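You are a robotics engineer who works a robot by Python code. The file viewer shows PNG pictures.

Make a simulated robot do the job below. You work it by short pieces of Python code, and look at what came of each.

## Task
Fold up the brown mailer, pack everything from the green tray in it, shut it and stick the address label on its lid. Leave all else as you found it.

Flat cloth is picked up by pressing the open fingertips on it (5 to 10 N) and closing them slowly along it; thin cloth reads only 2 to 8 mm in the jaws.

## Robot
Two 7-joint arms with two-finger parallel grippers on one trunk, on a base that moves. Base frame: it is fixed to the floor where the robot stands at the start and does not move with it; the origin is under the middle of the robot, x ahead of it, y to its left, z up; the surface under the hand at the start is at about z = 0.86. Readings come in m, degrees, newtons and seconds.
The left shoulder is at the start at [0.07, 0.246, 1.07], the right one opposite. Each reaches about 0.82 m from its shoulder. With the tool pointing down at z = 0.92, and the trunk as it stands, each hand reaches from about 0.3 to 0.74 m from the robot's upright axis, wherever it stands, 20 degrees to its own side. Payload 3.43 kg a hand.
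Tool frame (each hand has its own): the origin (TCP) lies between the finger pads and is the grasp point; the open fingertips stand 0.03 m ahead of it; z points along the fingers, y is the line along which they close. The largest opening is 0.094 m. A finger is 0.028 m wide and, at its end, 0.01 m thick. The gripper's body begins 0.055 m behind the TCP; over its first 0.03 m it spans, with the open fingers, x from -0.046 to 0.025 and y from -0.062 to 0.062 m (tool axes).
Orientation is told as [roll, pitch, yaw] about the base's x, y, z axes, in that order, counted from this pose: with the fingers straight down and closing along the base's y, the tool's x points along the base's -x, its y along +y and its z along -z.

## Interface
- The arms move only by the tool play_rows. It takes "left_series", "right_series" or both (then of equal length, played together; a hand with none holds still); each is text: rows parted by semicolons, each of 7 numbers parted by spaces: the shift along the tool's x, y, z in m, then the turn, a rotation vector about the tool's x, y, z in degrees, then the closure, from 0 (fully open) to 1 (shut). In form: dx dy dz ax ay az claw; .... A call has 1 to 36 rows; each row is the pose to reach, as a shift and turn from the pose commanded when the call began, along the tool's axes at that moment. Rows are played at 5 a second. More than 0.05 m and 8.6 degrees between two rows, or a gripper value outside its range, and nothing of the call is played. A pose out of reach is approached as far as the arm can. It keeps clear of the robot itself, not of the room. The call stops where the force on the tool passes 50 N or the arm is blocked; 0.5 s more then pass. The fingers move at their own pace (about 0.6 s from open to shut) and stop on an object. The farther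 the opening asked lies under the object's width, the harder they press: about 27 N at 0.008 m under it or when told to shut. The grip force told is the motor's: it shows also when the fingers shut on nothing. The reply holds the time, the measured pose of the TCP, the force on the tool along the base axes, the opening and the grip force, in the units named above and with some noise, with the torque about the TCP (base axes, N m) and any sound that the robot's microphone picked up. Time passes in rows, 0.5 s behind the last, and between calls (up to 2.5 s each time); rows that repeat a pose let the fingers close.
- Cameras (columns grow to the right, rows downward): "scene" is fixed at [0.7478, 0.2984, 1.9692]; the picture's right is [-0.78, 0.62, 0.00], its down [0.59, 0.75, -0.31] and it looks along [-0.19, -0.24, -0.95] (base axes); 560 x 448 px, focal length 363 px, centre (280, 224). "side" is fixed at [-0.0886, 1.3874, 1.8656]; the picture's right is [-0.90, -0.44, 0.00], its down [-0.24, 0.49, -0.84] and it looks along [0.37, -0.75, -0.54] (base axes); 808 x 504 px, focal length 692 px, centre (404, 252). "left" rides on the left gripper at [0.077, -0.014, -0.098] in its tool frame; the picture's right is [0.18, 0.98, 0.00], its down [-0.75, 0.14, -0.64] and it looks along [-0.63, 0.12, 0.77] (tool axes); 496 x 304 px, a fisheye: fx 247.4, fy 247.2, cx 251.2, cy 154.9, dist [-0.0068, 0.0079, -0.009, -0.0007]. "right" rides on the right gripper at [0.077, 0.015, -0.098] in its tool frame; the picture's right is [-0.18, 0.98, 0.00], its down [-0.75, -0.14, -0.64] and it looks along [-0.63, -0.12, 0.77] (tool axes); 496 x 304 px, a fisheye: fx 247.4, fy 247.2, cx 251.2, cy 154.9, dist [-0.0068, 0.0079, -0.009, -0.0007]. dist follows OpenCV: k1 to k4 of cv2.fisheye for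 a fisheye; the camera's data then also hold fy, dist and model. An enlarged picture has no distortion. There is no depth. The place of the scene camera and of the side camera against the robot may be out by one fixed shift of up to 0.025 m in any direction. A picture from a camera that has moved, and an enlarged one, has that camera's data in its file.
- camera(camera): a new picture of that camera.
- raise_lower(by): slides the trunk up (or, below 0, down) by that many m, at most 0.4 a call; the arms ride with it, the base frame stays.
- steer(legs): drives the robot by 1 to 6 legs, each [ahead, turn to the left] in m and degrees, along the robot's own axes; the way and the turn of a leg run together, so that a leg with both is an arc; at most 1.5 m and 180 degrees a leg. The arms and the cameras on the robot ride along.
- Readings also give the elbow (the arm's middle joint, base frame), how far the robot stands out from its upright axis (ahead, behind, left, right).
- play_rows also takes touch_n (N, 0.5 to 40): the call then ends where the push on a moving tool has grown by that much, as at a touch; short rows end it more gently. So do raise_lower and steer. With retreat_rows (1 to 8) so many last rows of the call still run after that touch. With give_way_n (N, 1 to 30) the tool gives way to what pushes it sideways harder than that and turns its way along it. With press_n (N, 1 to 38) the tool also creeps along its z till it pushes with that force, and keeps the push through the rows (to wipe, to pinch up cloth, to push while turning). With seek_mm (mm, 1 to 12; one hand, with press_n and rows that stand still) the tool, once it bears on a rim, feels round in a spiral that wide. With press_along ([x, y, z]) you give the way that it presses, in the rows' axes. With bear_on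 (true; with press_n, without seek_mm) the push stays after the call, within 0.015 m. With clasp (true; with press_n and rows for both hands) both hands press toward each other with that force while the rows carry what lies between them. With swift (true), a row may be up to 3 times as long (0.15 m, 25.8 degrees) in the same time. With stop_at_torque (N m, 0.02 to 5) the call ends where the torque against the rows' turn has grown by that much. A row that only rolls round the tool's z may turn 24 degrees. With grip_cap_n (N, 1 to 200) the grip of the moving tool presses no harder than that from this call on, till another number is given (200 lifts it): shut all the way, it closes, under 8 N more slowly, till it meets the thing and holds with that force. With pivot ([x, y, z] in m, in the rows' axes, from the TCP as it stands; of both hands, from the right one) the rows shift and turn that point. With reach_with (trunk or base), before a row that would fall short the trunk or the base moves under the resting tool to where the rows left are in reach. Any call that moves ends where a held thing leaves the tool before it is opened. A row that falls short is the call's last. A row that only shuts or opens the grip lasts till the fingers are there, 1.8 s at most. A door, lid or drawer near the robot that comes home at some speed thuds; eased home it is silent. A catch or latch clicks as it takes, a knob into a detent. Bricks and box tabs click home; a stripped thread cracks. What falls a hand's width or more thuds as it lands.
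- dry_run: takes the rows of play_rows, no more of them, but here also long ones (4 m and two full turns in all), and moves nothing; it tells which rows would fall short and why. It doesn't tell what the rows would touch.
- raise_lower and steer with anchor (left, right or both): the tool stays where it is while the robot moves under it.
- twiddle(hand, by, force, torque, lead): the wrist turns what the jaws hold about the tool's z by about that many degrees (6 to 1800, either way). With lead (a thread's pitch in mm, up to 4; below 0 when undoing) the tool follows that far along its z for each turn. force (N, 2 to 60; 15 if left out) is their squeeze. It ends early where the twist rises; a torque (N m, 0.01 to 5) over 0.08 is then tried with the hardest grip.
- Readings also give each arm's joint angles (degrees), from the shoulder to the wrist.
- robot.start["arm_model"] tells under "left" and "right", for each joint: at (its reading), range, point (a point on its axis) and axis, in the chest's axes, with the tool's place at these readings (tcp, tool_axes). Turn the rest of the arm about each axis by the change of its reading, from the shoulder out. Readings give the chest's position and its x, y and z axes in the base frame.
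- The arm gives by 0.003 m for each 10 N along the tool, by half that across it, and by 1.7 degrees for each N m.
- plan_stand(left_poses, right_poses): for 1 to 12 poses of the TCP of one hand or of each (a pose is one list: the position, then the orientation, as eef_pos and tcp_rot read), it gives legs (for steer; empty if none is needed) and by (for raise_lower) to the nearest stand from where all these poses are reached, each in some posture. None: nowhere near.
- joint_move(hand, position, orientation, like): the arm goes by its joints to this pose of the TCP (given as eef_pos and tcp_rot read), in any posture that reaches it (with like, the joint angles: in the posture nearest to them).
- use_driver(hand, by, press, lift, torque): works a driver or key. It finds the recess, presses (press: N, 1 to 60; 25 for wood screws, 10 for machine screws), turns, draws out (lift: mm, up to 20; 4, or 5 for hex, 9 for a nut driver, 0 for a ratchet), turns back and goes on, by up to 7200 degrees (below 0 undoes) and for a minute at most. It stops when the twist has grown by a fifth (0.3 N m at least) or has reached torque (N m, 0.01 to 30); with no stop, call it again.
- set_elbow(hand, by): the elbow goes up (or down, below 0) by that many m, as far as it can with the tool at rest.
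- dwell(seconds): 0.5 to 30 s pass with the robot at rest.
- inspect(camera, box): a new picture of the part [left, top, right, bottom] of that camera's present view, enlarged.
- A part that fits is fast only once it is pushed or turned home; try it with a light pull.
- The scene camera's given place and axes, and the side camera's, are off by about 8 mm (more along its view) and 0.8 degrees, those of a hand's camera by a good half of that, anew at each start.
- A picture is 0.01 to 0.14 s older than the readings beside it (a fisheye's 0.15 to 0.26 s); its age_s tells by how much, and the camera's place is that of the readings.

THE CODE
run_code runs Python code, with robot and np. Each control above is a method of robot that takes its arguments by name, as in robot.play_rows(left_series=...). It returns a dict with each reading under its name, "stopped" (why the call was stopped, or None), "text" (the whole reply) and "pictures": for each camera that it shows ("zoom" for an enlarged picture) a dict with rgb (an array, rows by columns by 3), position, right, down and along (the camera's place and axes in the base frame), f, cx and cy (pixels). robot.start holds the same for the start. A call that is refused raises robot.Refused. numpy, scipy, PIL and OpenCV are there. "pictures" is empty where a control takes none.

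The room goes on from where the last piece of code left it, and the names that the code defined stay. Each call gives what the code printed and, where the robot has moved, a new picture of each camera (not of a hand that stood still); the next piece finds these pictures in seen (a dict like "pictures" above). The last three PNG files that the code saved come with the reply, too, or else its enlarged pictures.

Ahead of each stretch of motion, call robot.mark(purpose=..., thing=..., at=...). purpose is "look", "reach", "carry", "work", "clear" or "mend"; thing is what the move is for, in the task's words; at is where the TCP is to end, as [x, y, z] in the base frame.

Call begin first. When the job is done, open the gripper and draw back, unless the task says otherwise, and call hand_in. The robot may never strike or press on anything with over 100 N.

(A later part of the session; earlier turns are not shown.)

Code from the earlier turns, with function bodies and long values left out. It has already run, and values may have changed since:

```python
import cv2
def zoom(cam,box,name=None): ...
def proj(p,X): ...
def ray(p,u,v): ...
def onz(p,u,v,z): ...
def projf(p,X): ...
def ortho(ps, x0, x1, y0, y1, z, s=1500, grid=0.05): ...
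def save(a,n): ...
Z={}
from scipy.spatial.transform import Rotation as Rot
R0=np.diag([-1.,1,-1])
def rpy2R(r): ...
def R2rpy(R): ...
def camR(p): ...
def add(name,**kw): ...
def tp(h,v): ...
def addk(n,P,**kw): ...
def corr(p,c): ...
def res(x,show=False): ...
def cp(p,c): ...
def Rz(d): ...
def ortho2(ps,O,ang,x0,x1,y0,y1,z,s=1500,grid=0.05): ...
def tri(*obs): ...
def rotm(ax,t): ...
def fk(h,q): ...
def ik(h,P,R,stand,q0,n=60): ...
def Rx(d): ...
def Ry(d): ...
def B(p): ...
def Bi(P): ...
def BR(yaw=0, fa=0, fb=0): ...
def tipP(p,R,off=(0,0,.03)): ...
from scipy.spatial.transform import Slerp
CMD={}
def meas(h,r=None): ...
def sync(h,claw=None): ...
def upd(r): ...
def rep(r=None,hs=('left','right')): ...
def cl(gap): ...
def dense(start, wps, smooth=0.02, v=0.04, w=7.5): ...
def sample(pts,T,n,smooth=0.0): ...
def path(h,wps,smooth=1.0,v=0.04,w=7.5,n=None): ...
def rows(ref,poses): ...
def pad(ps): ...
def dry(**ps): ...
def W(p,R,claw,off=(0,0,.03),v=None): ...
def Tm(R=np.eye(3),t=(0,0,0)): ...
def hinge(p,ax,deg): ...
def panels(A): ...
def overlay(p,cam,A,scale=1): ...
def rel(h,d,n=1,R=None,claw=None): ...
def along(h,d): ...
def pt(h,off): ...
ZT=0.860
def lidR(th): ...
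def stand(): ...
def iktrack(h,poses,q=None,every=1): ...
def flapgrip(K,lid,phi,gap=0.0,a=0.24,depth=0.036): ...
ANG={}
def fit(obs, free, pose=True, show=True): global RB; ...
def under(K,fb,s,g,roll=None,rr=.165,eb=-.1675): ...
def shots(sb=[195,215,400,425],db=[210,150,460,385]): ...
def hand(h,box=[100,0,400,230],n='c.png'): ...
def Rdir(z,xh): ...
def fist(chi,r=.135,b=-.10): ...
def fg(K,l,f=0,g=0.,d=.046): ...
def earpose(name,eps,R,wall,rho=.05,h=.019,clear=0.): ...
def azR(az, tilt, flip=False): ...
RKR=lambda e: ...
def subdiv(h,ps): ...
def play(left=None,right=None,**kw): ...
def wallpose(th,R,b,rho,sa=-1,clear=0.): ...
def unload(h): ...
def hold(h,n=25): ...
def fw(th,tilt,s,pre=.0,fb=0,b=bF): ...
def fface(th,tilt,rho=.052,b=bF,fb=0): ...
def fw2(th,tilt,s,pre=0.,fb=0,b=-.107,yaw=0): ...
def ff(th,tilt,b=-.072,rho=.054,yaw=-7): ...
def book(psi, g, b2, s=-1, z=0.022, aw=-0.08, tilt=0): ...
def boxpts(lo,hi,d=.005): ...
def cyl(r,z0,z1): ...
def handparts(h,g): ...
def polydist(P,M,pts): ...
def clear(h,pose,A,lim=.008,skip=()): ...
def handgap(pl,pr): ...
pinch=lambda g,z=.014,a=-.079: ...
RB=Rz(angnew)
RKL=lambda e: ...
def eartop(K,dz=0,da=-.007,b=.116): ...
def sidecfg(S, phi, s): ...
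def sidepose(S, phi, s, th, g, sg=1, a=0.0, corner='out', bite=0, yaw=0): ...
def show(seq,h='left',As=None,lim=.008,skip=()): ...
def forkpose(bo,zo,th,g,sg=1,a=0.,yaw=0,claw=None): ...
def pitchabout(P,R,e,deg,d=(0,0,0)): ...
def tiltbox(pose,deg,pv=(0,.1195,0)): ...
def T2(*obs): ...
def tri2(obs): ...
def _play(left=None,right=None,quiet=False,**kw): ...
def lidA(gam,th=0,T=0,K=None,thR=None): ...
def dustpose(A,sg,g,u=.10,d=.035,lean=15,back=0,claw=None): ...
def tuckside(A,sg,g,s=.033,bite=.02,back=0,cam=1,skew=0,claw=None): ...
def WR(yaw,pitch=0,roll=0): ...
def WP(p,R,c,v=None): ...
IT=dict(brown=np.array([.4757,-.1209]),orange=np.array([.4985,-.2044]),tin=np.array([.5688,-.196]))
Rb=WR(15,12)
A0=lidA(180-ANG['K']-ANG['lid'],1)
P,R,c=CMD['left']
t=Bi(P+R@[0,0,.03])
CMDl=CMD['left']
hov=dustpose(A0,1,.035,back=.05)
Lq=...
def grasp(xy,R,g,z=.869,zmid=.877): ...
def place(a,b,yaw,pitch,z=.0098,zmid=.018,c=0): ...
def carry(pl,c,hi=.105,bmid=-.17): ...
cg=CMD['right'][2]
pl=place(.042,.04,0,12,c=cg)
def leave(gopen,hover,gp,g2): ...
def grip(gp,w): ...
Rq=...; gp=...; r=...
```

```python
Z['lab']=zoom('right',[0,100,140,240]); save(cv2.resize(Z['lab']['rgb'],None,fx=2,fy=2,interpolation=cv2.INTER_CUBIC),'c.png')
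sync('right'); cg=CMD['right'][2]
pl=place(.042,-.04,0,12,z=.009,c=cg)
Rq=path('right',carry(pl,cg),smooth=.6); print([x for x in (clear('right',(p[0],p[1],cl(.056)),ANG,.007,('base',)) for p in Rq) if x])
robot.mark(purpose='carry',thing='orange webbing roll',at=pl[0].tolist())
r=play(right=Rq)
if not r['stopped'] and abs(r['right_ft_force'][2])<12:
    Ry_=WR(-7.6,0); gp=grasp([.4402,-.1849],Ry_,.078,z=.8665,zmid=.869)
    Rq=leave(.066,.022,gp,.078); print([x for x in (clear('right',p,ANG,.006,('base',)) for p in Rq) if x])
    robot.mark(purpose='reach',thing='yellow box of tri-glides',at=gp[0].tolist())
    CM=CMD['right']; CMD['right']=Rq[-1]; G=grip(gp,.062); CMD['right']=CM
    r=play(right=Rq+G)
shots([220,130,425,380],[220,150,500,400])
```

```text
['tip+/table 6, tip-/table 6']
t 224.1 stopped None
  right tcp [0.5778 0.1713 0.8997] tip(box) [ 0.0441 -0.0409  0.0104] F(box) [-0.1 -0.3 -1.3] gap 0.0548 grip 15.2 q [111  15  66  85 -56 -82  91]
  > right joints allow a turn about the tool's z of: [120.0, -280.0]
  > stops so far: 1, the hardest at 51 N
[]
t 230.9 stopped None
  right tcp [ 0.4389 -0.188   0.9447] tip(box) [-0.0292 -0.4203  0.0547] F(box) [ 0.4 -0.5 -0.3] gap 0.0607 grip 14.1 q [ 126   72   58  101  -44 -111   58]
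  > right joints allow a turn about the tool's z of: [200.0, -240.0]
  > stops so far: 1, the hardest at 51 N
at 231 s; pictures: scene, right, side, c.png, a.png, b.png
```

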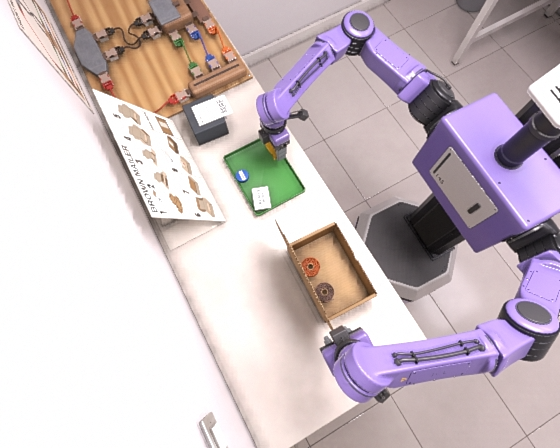

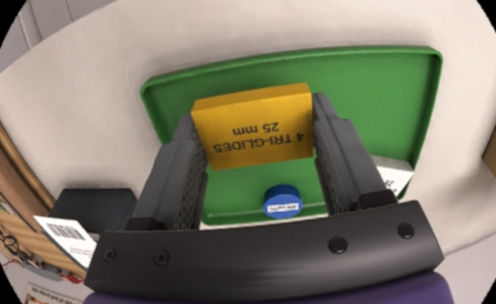

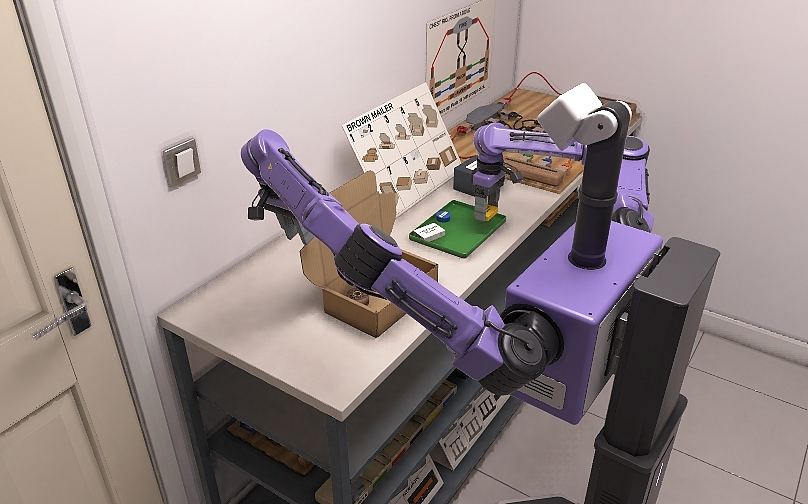

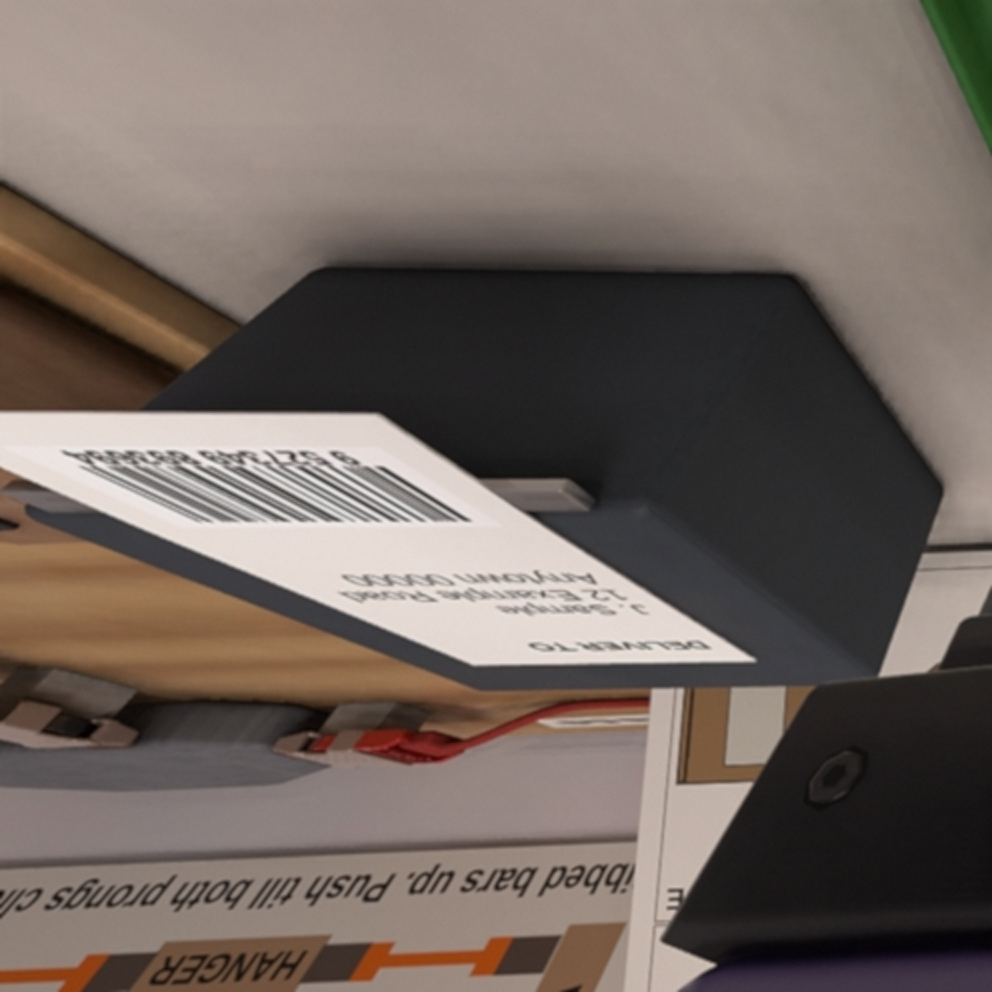

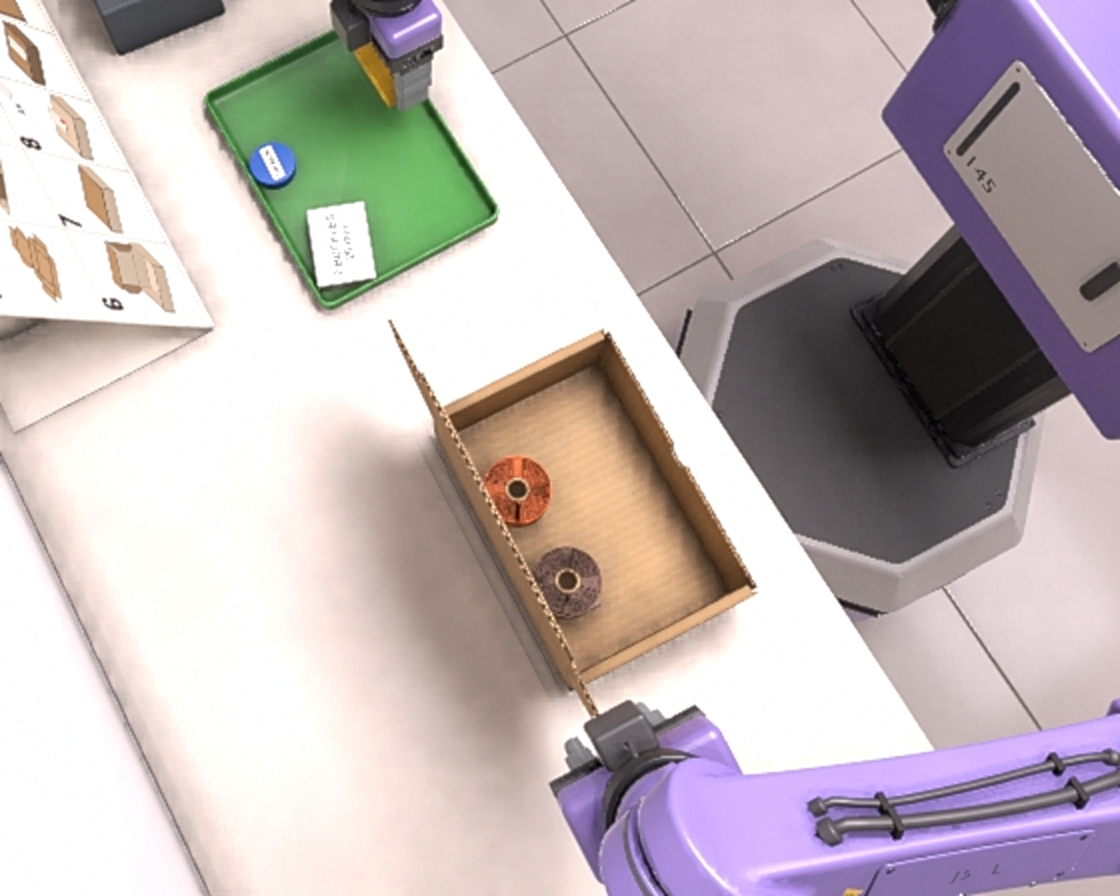

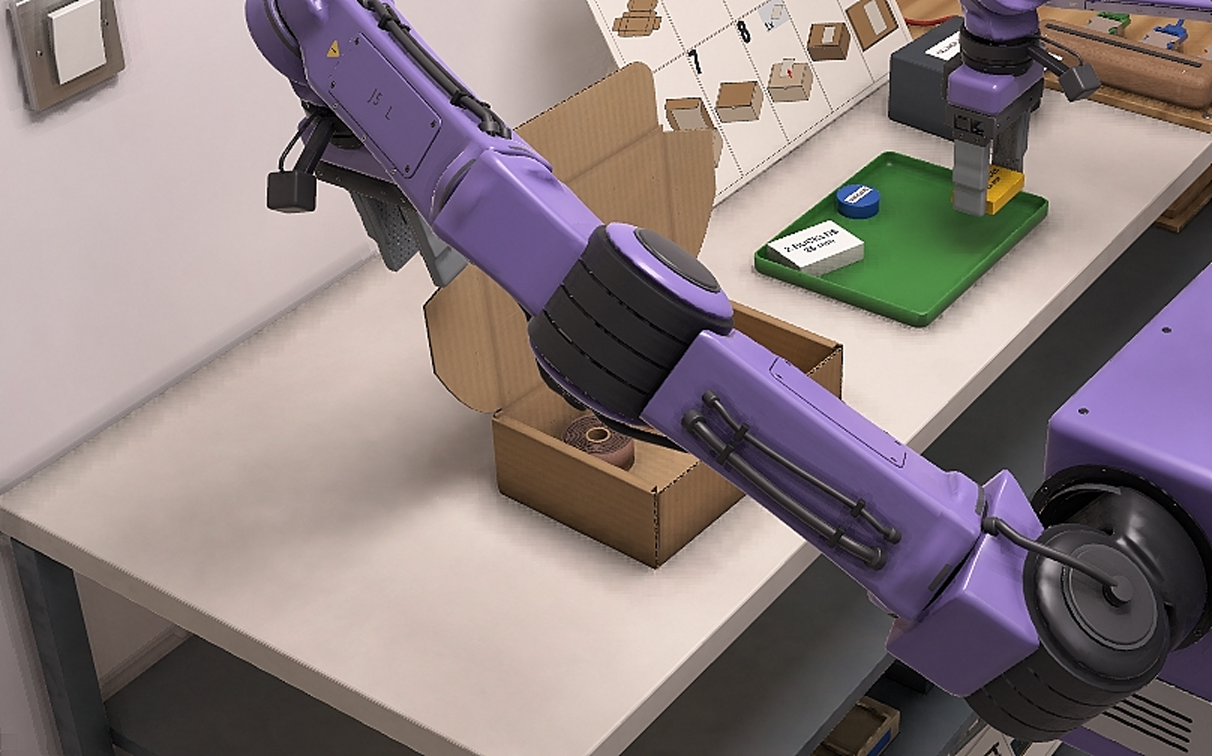

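```python
cg=CMD['right'][2]
pl=place(-.039,-.052,0,0,z=.0068,zmid=.01,c=cg)
def carry(pl,c,hi=.105,bmid=-.17):
    P0,R0_,_=CMD['right']; t0=Bi(P0+R0_@[0,0,.03]); P1,R1,_=pl; t1=Bi(P1+R1@[0,0,.03]); k=(RB.T@R1[:,2])[0]
    sl=Slerp([0,1],Rot.from_matrix(np.array([R0_,R1]))); Rm=lambda f:sl([f]).as_matrix()[0]; am=np.clip(t1[0],-.025,0)
    return [W((t0[0]*.7,t0[1]+.05,hi-.005),Rm(.25),c,v=.04),W((am-.005,bmid,hi+.005),Rm(.65),c,v=.045),W((np.clip(t1[0],-.03,.02),max(t1[1]-.012,-.075),hi),Rm(1),c,v=.045),W((t1[0]-k*.04,t1[1],.06),R1,c,v=.03),W((t1[0]-k*.01,t1[1],.025),R1,c,v=.022),(P1,R1,c,.01)]
Rq=path('right',carry(pl,cg),smooth=.6); print([x for x in (clear('right',(p[0],p[1],cl(.061)),ANG,.007,('base',)) for p in Rq) if x])
robot.mark(purpose='carry',thing='yellow box of tri-glides',at=pl[0].tolist())
r=play(right=Rq)
if not r['stopped'] and abs(r['right_ft_force'][2])<12:
    Rt=WR(-8,0); gp=grasp(IT['tin']+[-.001,0],Rt,.056,z=.867,zmid=.87)
    Rq=leave(.069,.022,gp,.056); print([x for x in (clear('right',p,ANG,.006,('base',)) for p in Rq) if x]); dry(right=Rq)
    robot.mark(purpose='reach',thing='blue tin of screws',at=gp[0].tolist())
    CM=CMD['right']; CMD['right']=Rq[-1]; G=grip(gp,.038); CMD['right']=CM
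    r=play(right=Rq+G)
shots([220,130,425,380],[220,150,500,400]); hand('right',[60,0,420,230])
```

```text
['tip+/table 7, tip-/table 7']
t 234.4 stopped None
  right tcp [0.5002 0.1756 0.8969] tip(box) [-0.0392 -0.0516  0.0069] F(box) [ 0.2  0.  -0.2] gap 0.0607 grip 13.9 q [114  20  65  96 -43 -86  94]
  > right joints allow a turn about the tool's z of: [120.0, -310.0]
  > stops so far: 1, the hardest at 51 N
[]
dry n 15 every row is in reach
t 241.2 stopped None
  right tcp [ 0.5664 -0.1974  0.946 ] tip(box) [ 0.0978 -0.4048  0.056 ] F(box) [-0.4  0.5 -1. ] gap 0.0394 grip 14.7 q [ 111   46   65   64  -39 -106   45]
  > right joints allow a turn about the tool's z of: [170.0, -230.0]
  > stops so far: 1, the hardest at 51 N
at 241 s; pictures: scene, right, side, a.png, b.png, c.png
```

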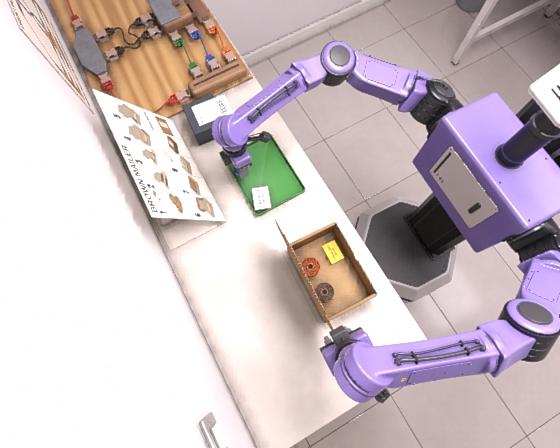

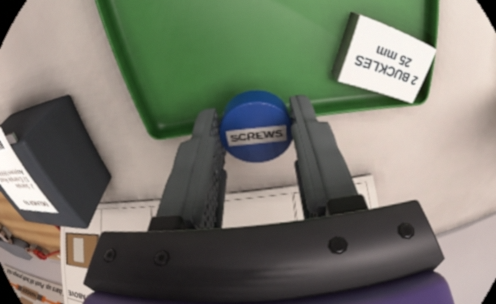

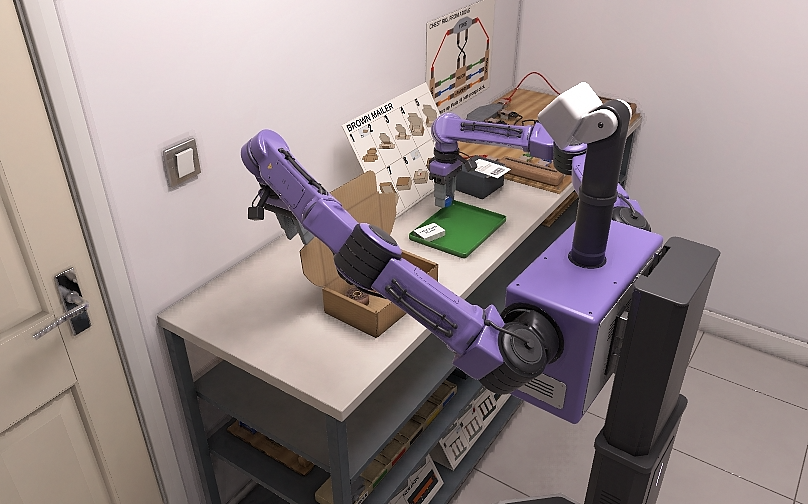

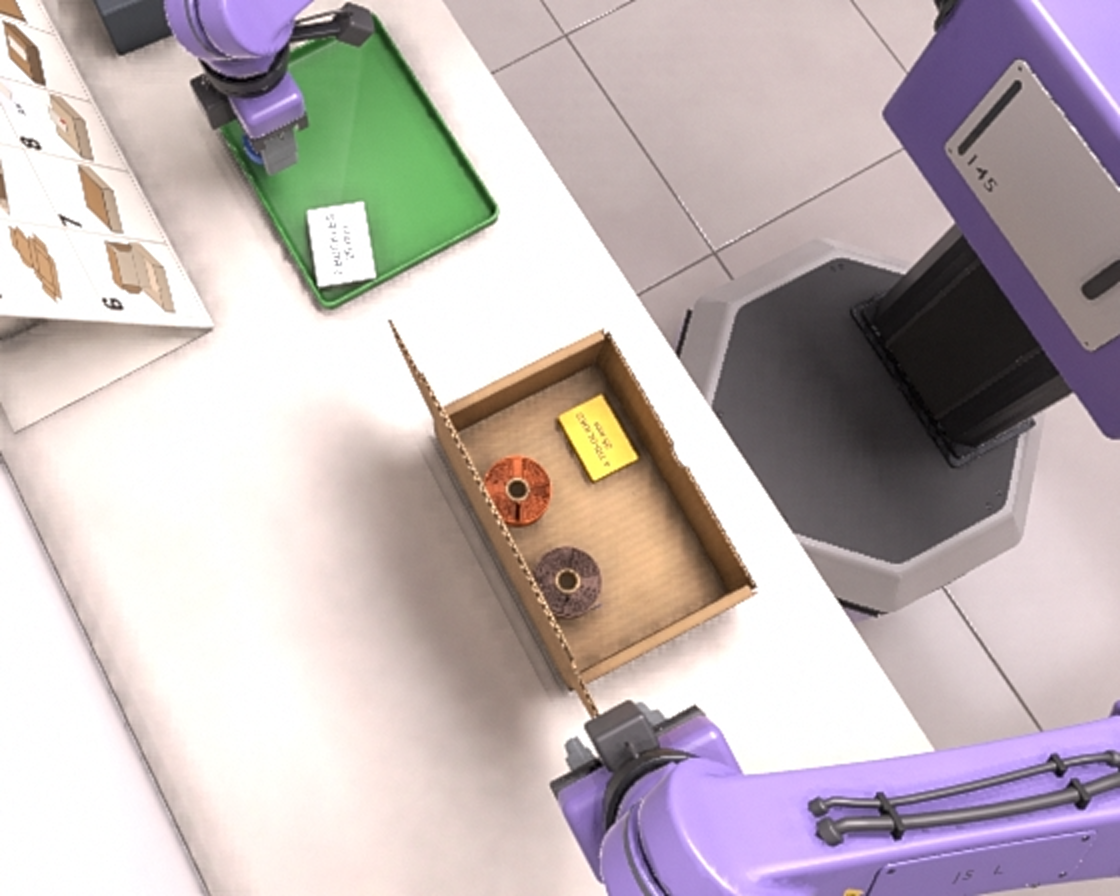

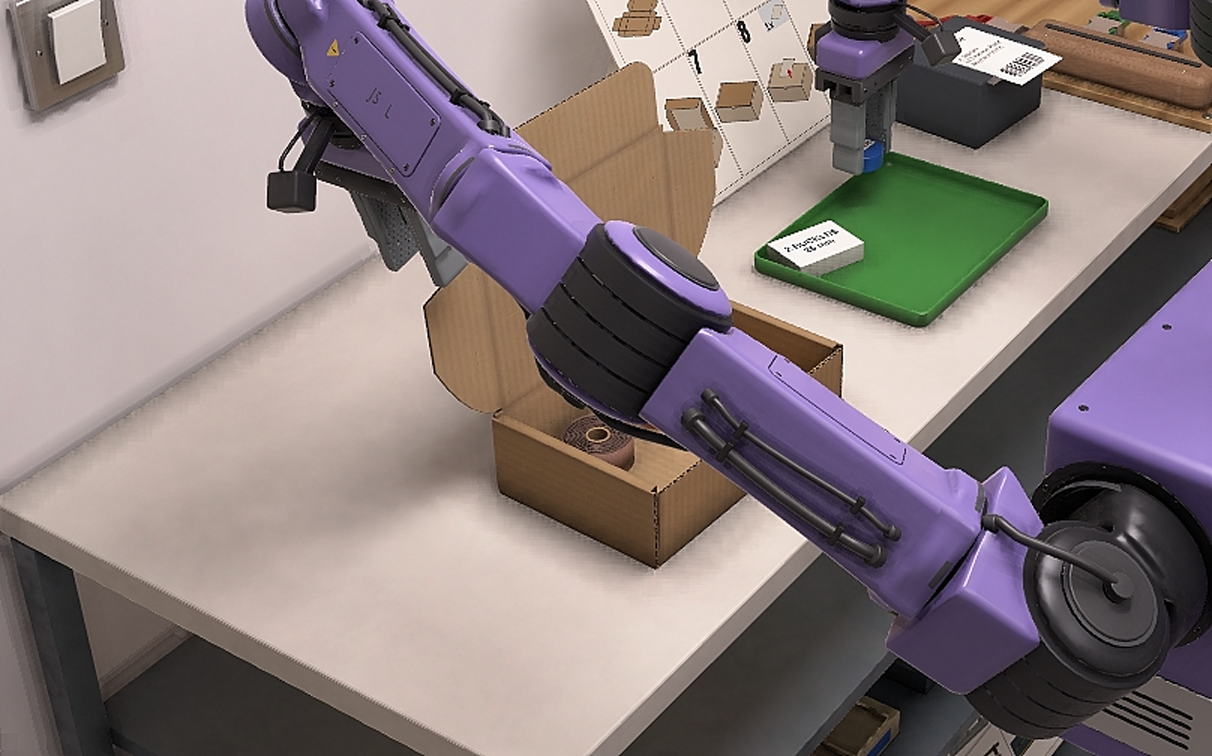

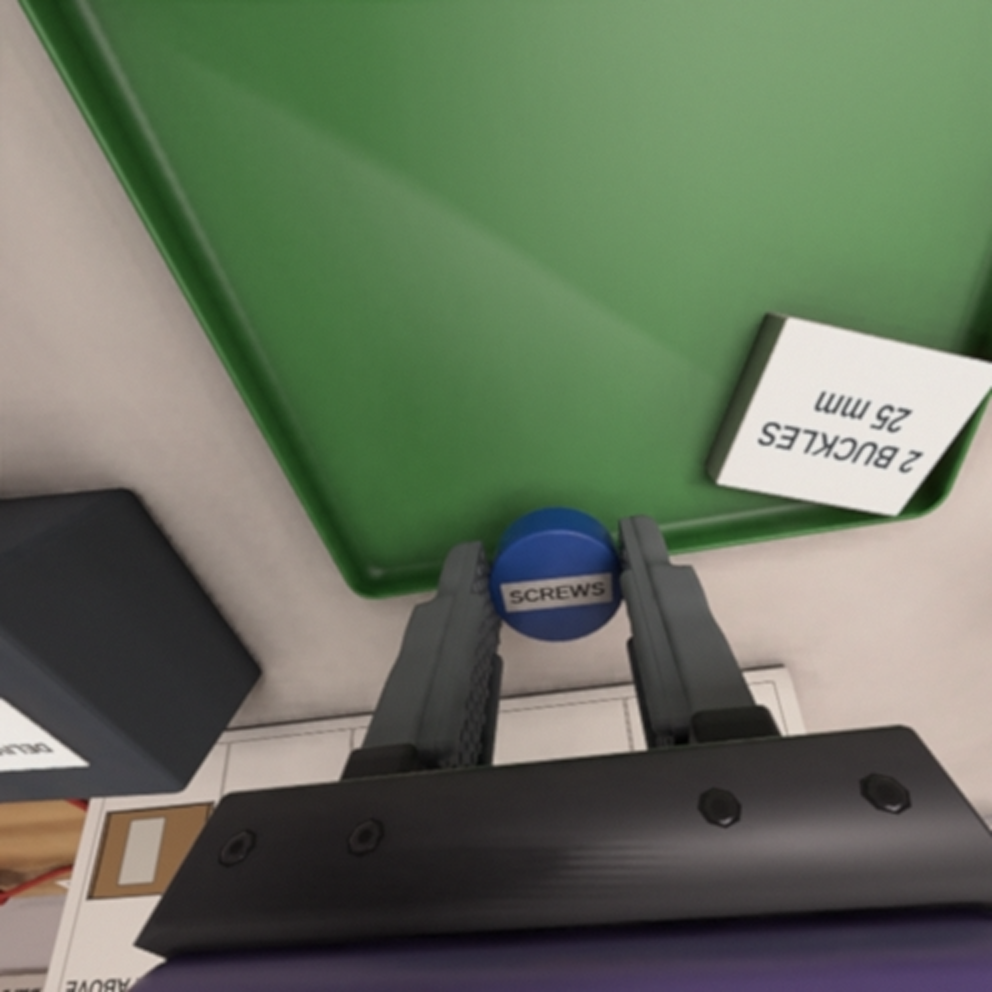

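```python
Z['t3']=zoom('side',[440,140,540,200])
cg=CMD['right'][2]
pl=place(-.002,.001,0,0,z=.0075,zmid=.01,c=cg)
wp=carry(pl,cg); wp[0]=W((.04,-.33,.095),wp[0][1],cg,v=.04)
Rq=path('right',wp,smooth=.6); print([x for x in (clear('right',(p[0],p[1],cl(.04)),ANG,.007,('base',)) for p in Rq) if x])
robot.mark(purpose='carry',thing='blue tin of screws',at=pl[0].tolist())
r=play(right=Rq)
if not r['stopped'] and abs(r['right_ft_force'][2])<12:
    wc=np.array([.5674,-.0937]); wl=np.array([.474,.880]); ws=np.array([.880,-.474])
    Rw=WR(61.7,0); gp=grasp(wc-.0205*wl-.001*ws,Rw,.058,z=.868,zmid=.872)
    Rq=leave(.046,.022,gp,.058); print([x for x in (clear('right',p,ANG,.006,('base',)) for p in Rq) if x]); dry(right=Rq+[gp])
    robot.mark(purpose='reach',thing='white box of buckles',at=gp[0].tolist())
    r=play(right=Rq); print(CMD['right'][0]-meas('right')[0])
shots([220,130,425,380],[220,150,500,400]); hand('right',[110,0,400,200])
```

```text
[]
t 244.8 stopped None
  right tcp [0.5471 0.2179 0.8974] tip(box) [-0.0014 -0.0012  0.0074] F(box) [ 0.   0.5 -0.4] gap 0.0394 grip 14.8 q [111   8  66  79 -39 -88  90]
  > right joints allow a turn about the tool's z of: [110.0, -300.0]
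  > stops so far: 1, the hardest at 51 N
[]
dry n 18 every row is in reach
t 249.0 stopped None
  right tcp [ 0.557  -0.1131  0.9203] tip(box) [ 0.0721 -0.3238  0.0303] F(box) [0.1 0.5 0.1] gap 0.0584 grip 0.0 q [ 101   49   80   79  -47 -109   -7]
  > right joints allow a turn about the tool's z of: [240.0, -190.0]
  > stops so far: 1, the hardest at 51 N
[-0.0002  0.0018 -0.0003]
at 249 s; pictures: scene, right, side, a.png, b.png, c.png
```

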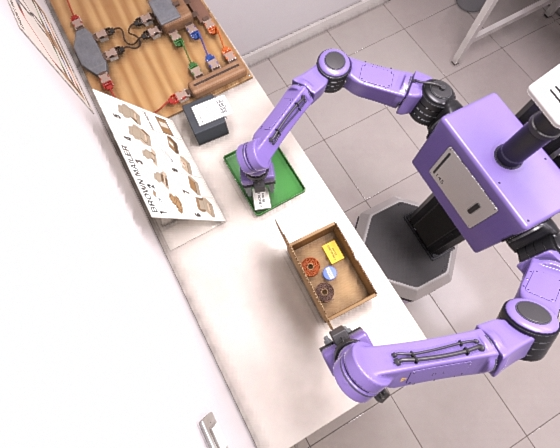

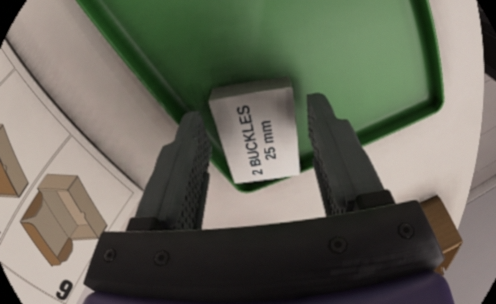

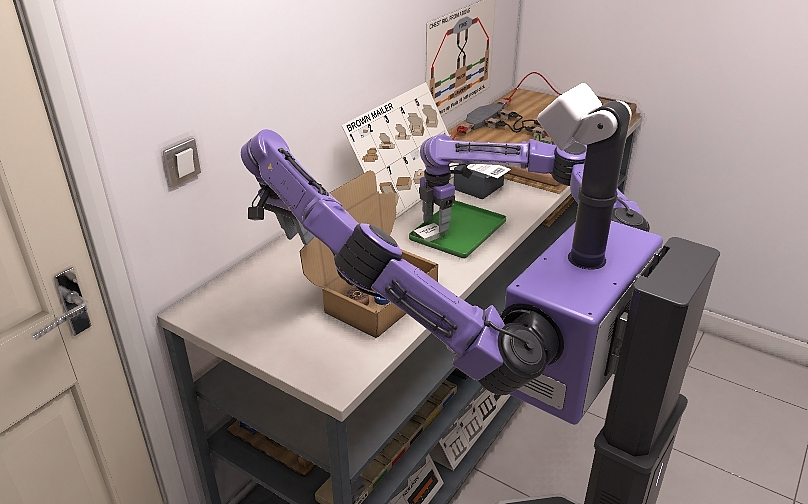

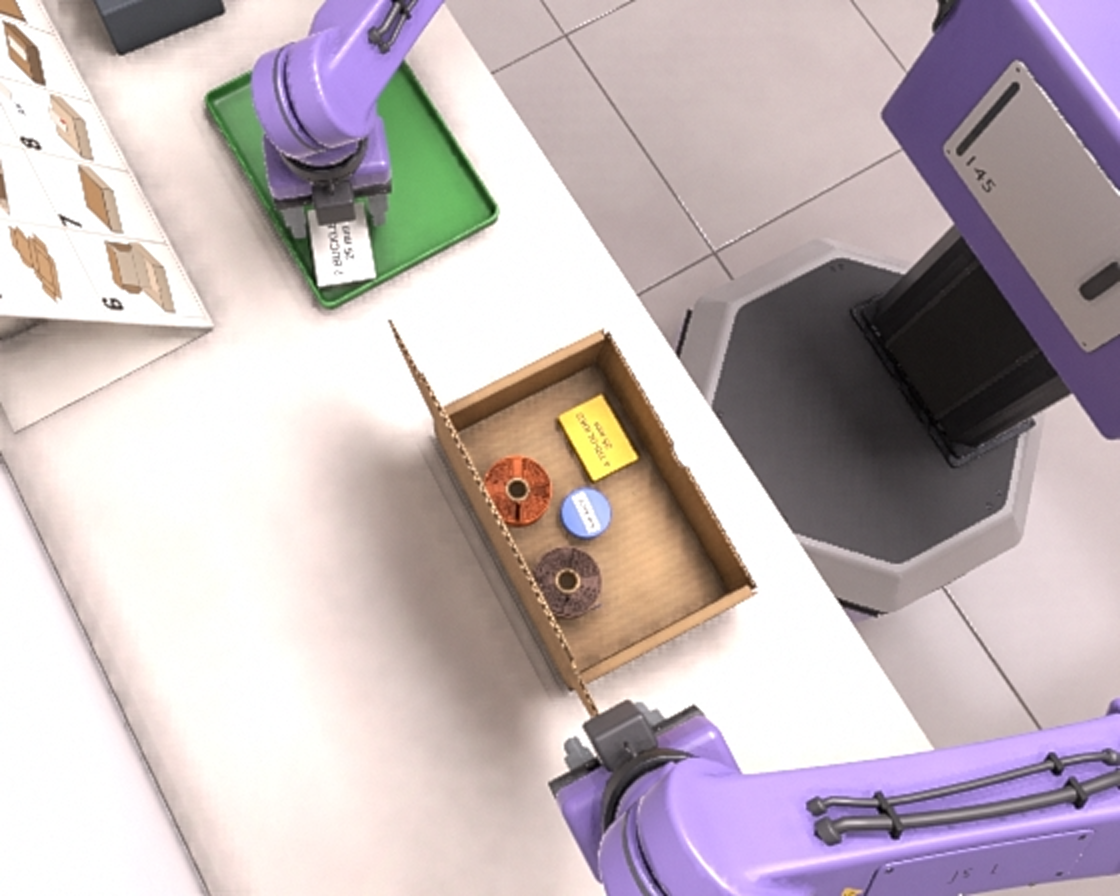

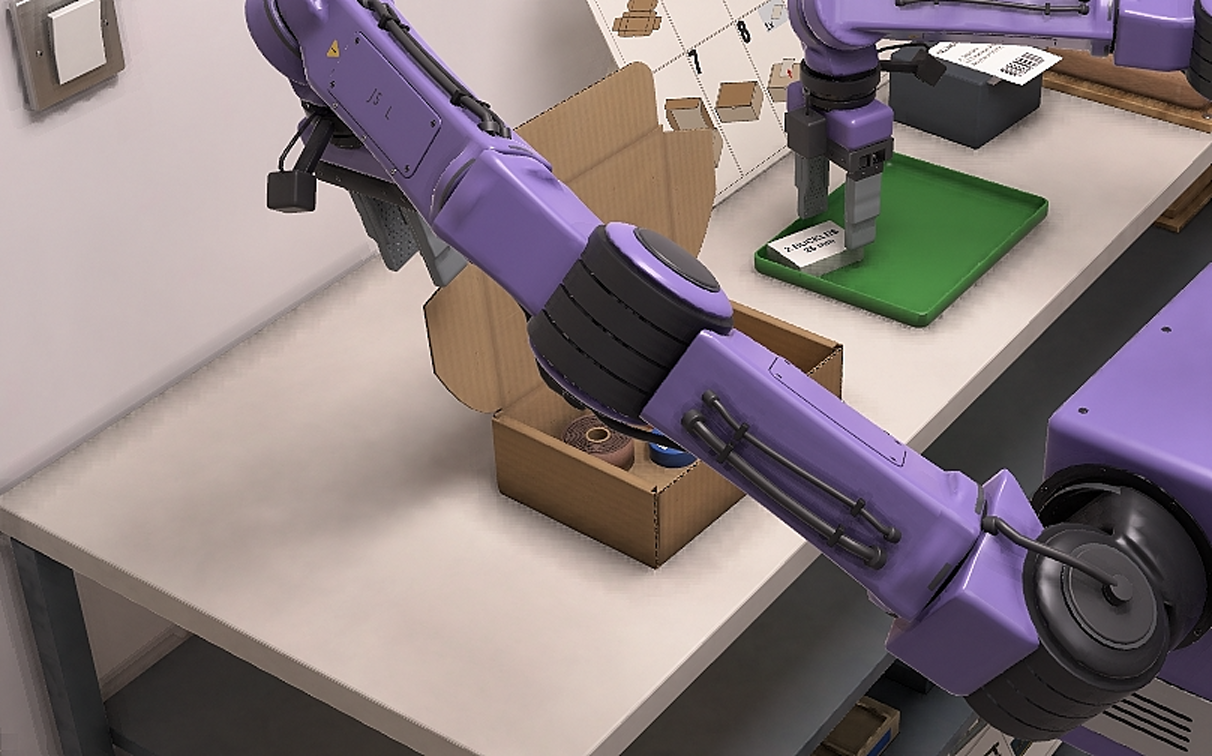

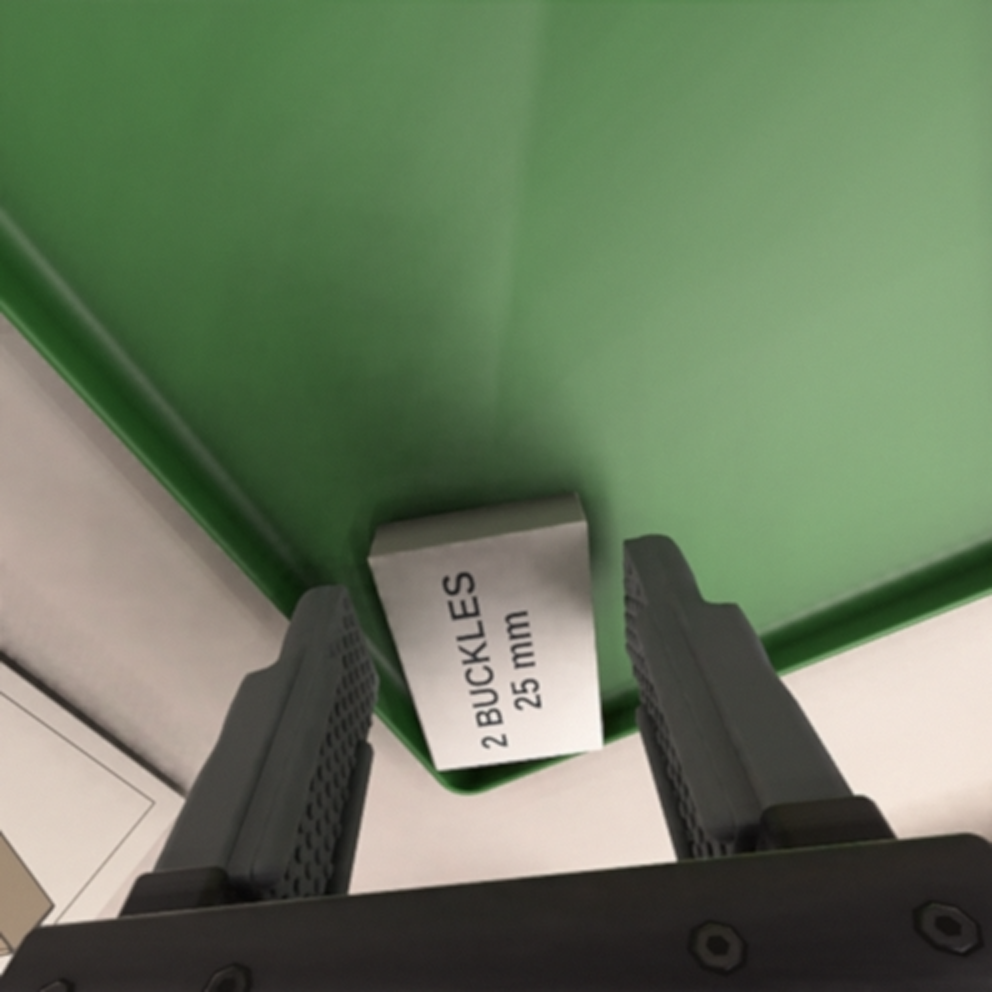

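```python
qr=cp(Z['r'],'right'); P,R=meas('right')
for n,uv in [('w4',(368,558)),('w1',(587,521)),('w2',(603,749)),('w3',(436,769))]:
    X=onz(qr,uv[0]/2,uv[1]/2,.8795); print(n,X.round(4),(R.T@(X-P)).round(4))
for uv in [(10,305),(150,455),(280,595)]:
    X=onz(qr,uv[0]/2,uv[1]/2,.878); print('rim',X.round(4),(R.T@(X-P)).round(4))
for uv in [(10,222),(150,385),(285,550)]:
    X=onz(qr,uv[0]/2,uv[1]/2,.863); print('foot',X.round(4),(R.T@(X-P)).round(4))
qa=cp(Z['a'],'scene')
for n,uv,z in [('tin',(586,513),.018),('brown',(567,580),.028),('orange',(517,490),.028)]: print(n,Bi(onz(qa,uv[0]/2,uv[1]/2,ZT+z)))
```

```text
w4 [ 0.5703 -0.138   0.8795] [ 0.0158 -0.0236  0.0406]
w1 [ 0.526  -0.114   0.8795] [0.0158 0.0268 0.0407]
w2 [ 0.5605 -0.0503  0.8795] [-0.0566  0.0267  0.0412]
w3 [ 0.6046 -0.0749  0.8795] [-0.056  -0.0238  0.0412]
rim [ 0.5855 -0.2138  0.878 ] [ 0.0753 -0.073   0.0416]
rim [ 0.5895 -0.1828  0.878 ] [ 0.0461 -0.0618  0.0419]
rim [ 0.5948 -0.1439  0.878 ] [ 0.0094 -0.048   0.0422]
foot [ 0.5809 -0.2245  0.863 ] [ 0.087  -0.0741  0.0566]
foot [ 0.5855 -0.1921  0.863 ] [ 0.0563 -0.0627  0.0568]
foot [ 0.5931 -0.1482  0.863 ] [ 0.0141 -0.0486  0.0571]
tin [0.0013 0.0012 0.018 ]
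brown [0.0427 0.0428 0.028 ]
orange [ 0.0444 -0.0397  0.028 ]
at 249 s; pictures: none, as the robot has not moved
```

```python
sync('right'); P,R,c=CMD['right']; d=R@[.005,.003,0]
gp=(np.r_[(P+d)[:2],.868+.03],R,c)
robot.mark(purpose='reach',thing='white box of buckles',at=gp[0].tolist())
r=play(right=[(P+d+[0,0,-.004],R,c)]+[(P+d+(gp[0]-P-d)*f,R,c) for f in (.4,.6,.8,1)],touch_n=5)
if not r['stopped']:
    cg=cl(.035); G=[(gp[0],R,cg)]*5+[(gp[0]+[0,0,dz]-np.r_[ws,0]*dz*.1,R,cg) for dz in (.008,.025,.05)]
    r=play(right=G)
    if r['right_finger_gap']>.045:
        pl=place(-.027,.037,90,0,z=.0092,zmid=.01,c=cg)
        wp=carry(pl,cg); wp[0]=W((.03,-.28,.10),wp[0][1],cg,v=.035); wp[1]=W((-.012,-.19,.11),wp[1][1],cg,v=.04)
        Rq=path('right',wp,smooth=.6); print([x for x in (clear('right',(p[0],p[1],cl(.05)),ANG,.006,('base',)) for p in Rq) if x],min(handgap(CMD['left'],p) for p in Rq)); dry(right=Rq)
hand('right',[110,0,400,200])
```

```text
t 250.5 stopped None
  right tcp [ 0.552  -0.1159  0.8983] tip(box) [ 0.0678 -0.3275  0.0083] F(box) [ 0.4 -0.5  0.5] gap 0.0584 grip 0.2 q [  97   50   82   80  -51 -107   -8]
  > right joints allow a turn about the tool's z of: [250.0, -170.0]
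  > stops so far: 1, the hardest at 51 N
t 253.1 stopped None
  right tcp [ 0.5488 -0.114   0.9481] tip(box) [ 0.0643 -0.3262  0.0581] F(box) [ 0.   0.3 -0.6] gap 0.0487 grip 14.8 q [ 103   50   81   80  -44 -113   -5]
  > right joints allow a turn about the tool's z of: [240.0, -200.0]
  > stops so far: 1, the hardest at 51 N
[] 0.07306186567889343
dry n 15 every row is in reach
at 253 s; pictures: scene, right, side, c.png
```

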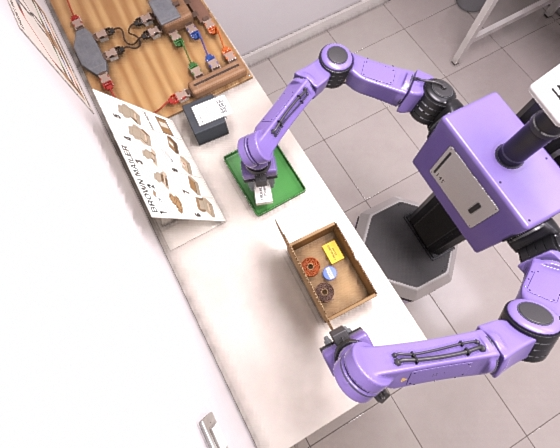

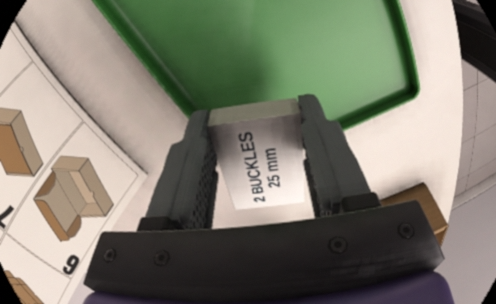

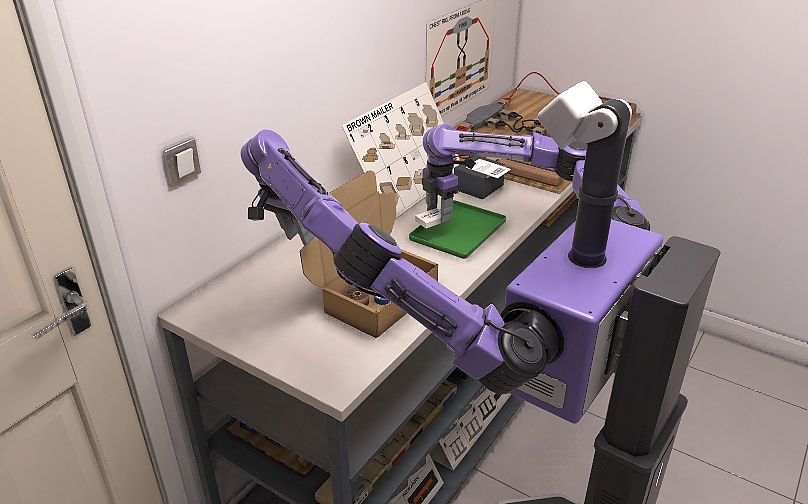

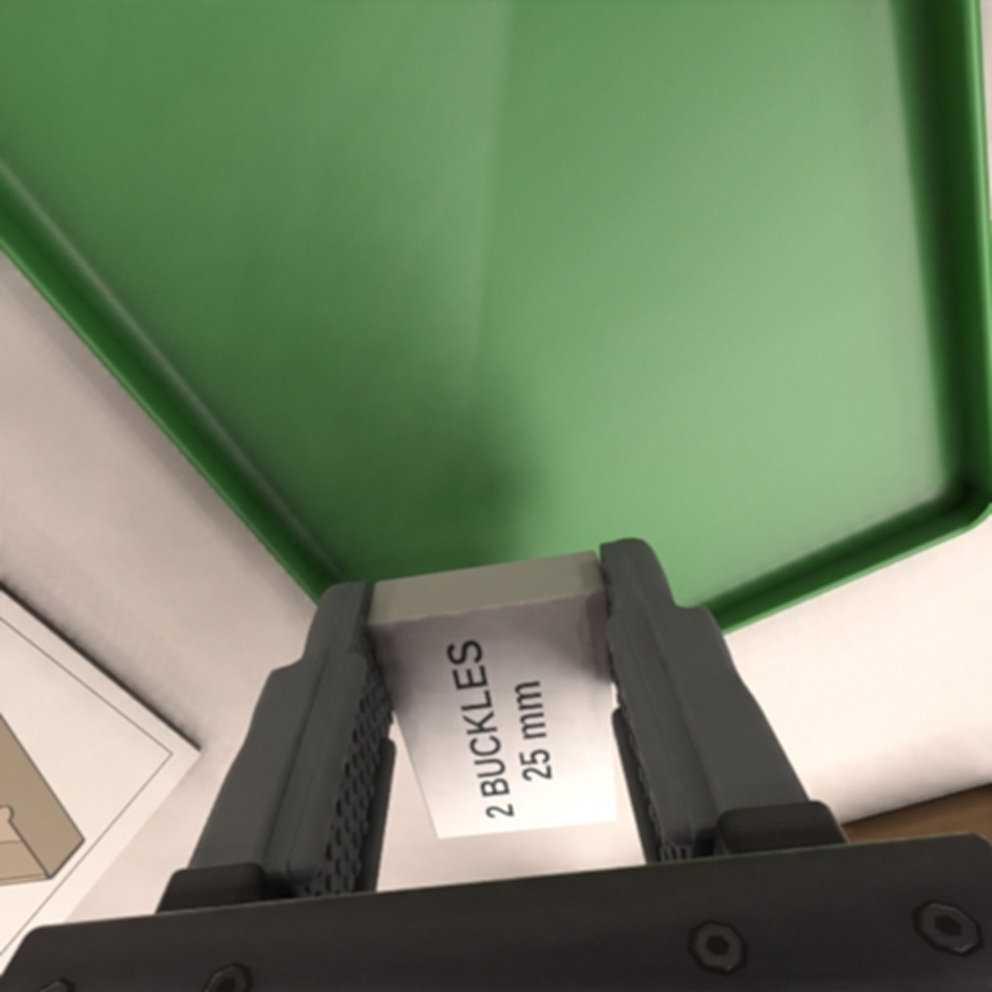

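```python
robot.mark(purpose='carry',thing='white box of buckles',at=pl[0].tolist())
r=play(right=Rq)
if not r['stopped'] and abs(r['right_ft_force'][2])<12:
    A0=lidA(180-ANG['K']-ANG['lid'],1); hovR=dustpose(A0,-1,.035,back=.05)
    P,R,_=CMD['right']; CM=CMD['right']; CMD['right']=(P,R,cl(.055)); t=Bi(P+R@[0,0,.03])
    Rq=[CMD['right']]*2+path('right',[W((t[0],t[1],.045),R,cl(.055),v=.022),W((-.02,t[1]-.025,.11),R,cl(.052),v=.035),W((-.008,-.10,.185),BR(90,0,7),cl(.04),v=.048),W((.035,-.158,.238),BR(90,-2,14),cl(.035),v=.04),W((.075,-.16,.234),hovR[1],cl(.035),v=.03),hovR+(.02,)],smooth=.6)
    CMD['right']=CM; print([x for x in (clear('right',p,ANG,.008,('base',)) for p in Rq) if x]); d=dry(right=Rq)
    robot.mark(purpose='reach',thing='right dust flap of the lid',at=hovR[0].tolist())
    r=play(right=Rq)
shots([220,170,425,380],[220,150,500,400]); hand('right',[60,0,420,230])
```

```text
t 256.6 stopped None
  right tcp [0.5287 0.2608 0.8973] tip(box) [-0.0277  0.0375  0.0073] F(box) [ 0.7 -1.3  1.7] gap 0.0487 grip 14.8 q [  99    6   81   79  -48 -101   13]
  > right joints allow a turn about the tool's z of: [190.0, -210.0]
  > stops so far: 1, the hardest at 51 N
['fin+/F 5', 'fin+/F 5', 'fin+/F 5']
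dry n 14 every row is in reach
t 260.1 stopped None
  right tcp [0.6066 0.0407 1.1062] tip(box) [ 0.0892 -0.156   0.2172] F(box) [ 0.1  0.  -0.2] gap 0.0357 grip 0.1 q [ 111   21   91   49  -17 -131   -6]
  > right joints allow a turn about the tool's z of: [210.0, -190.0]
  > stops so far: 1, the hardest at 51 N
at 260 s; pictures: scene, right, side, a.png, b.png, c.png
```

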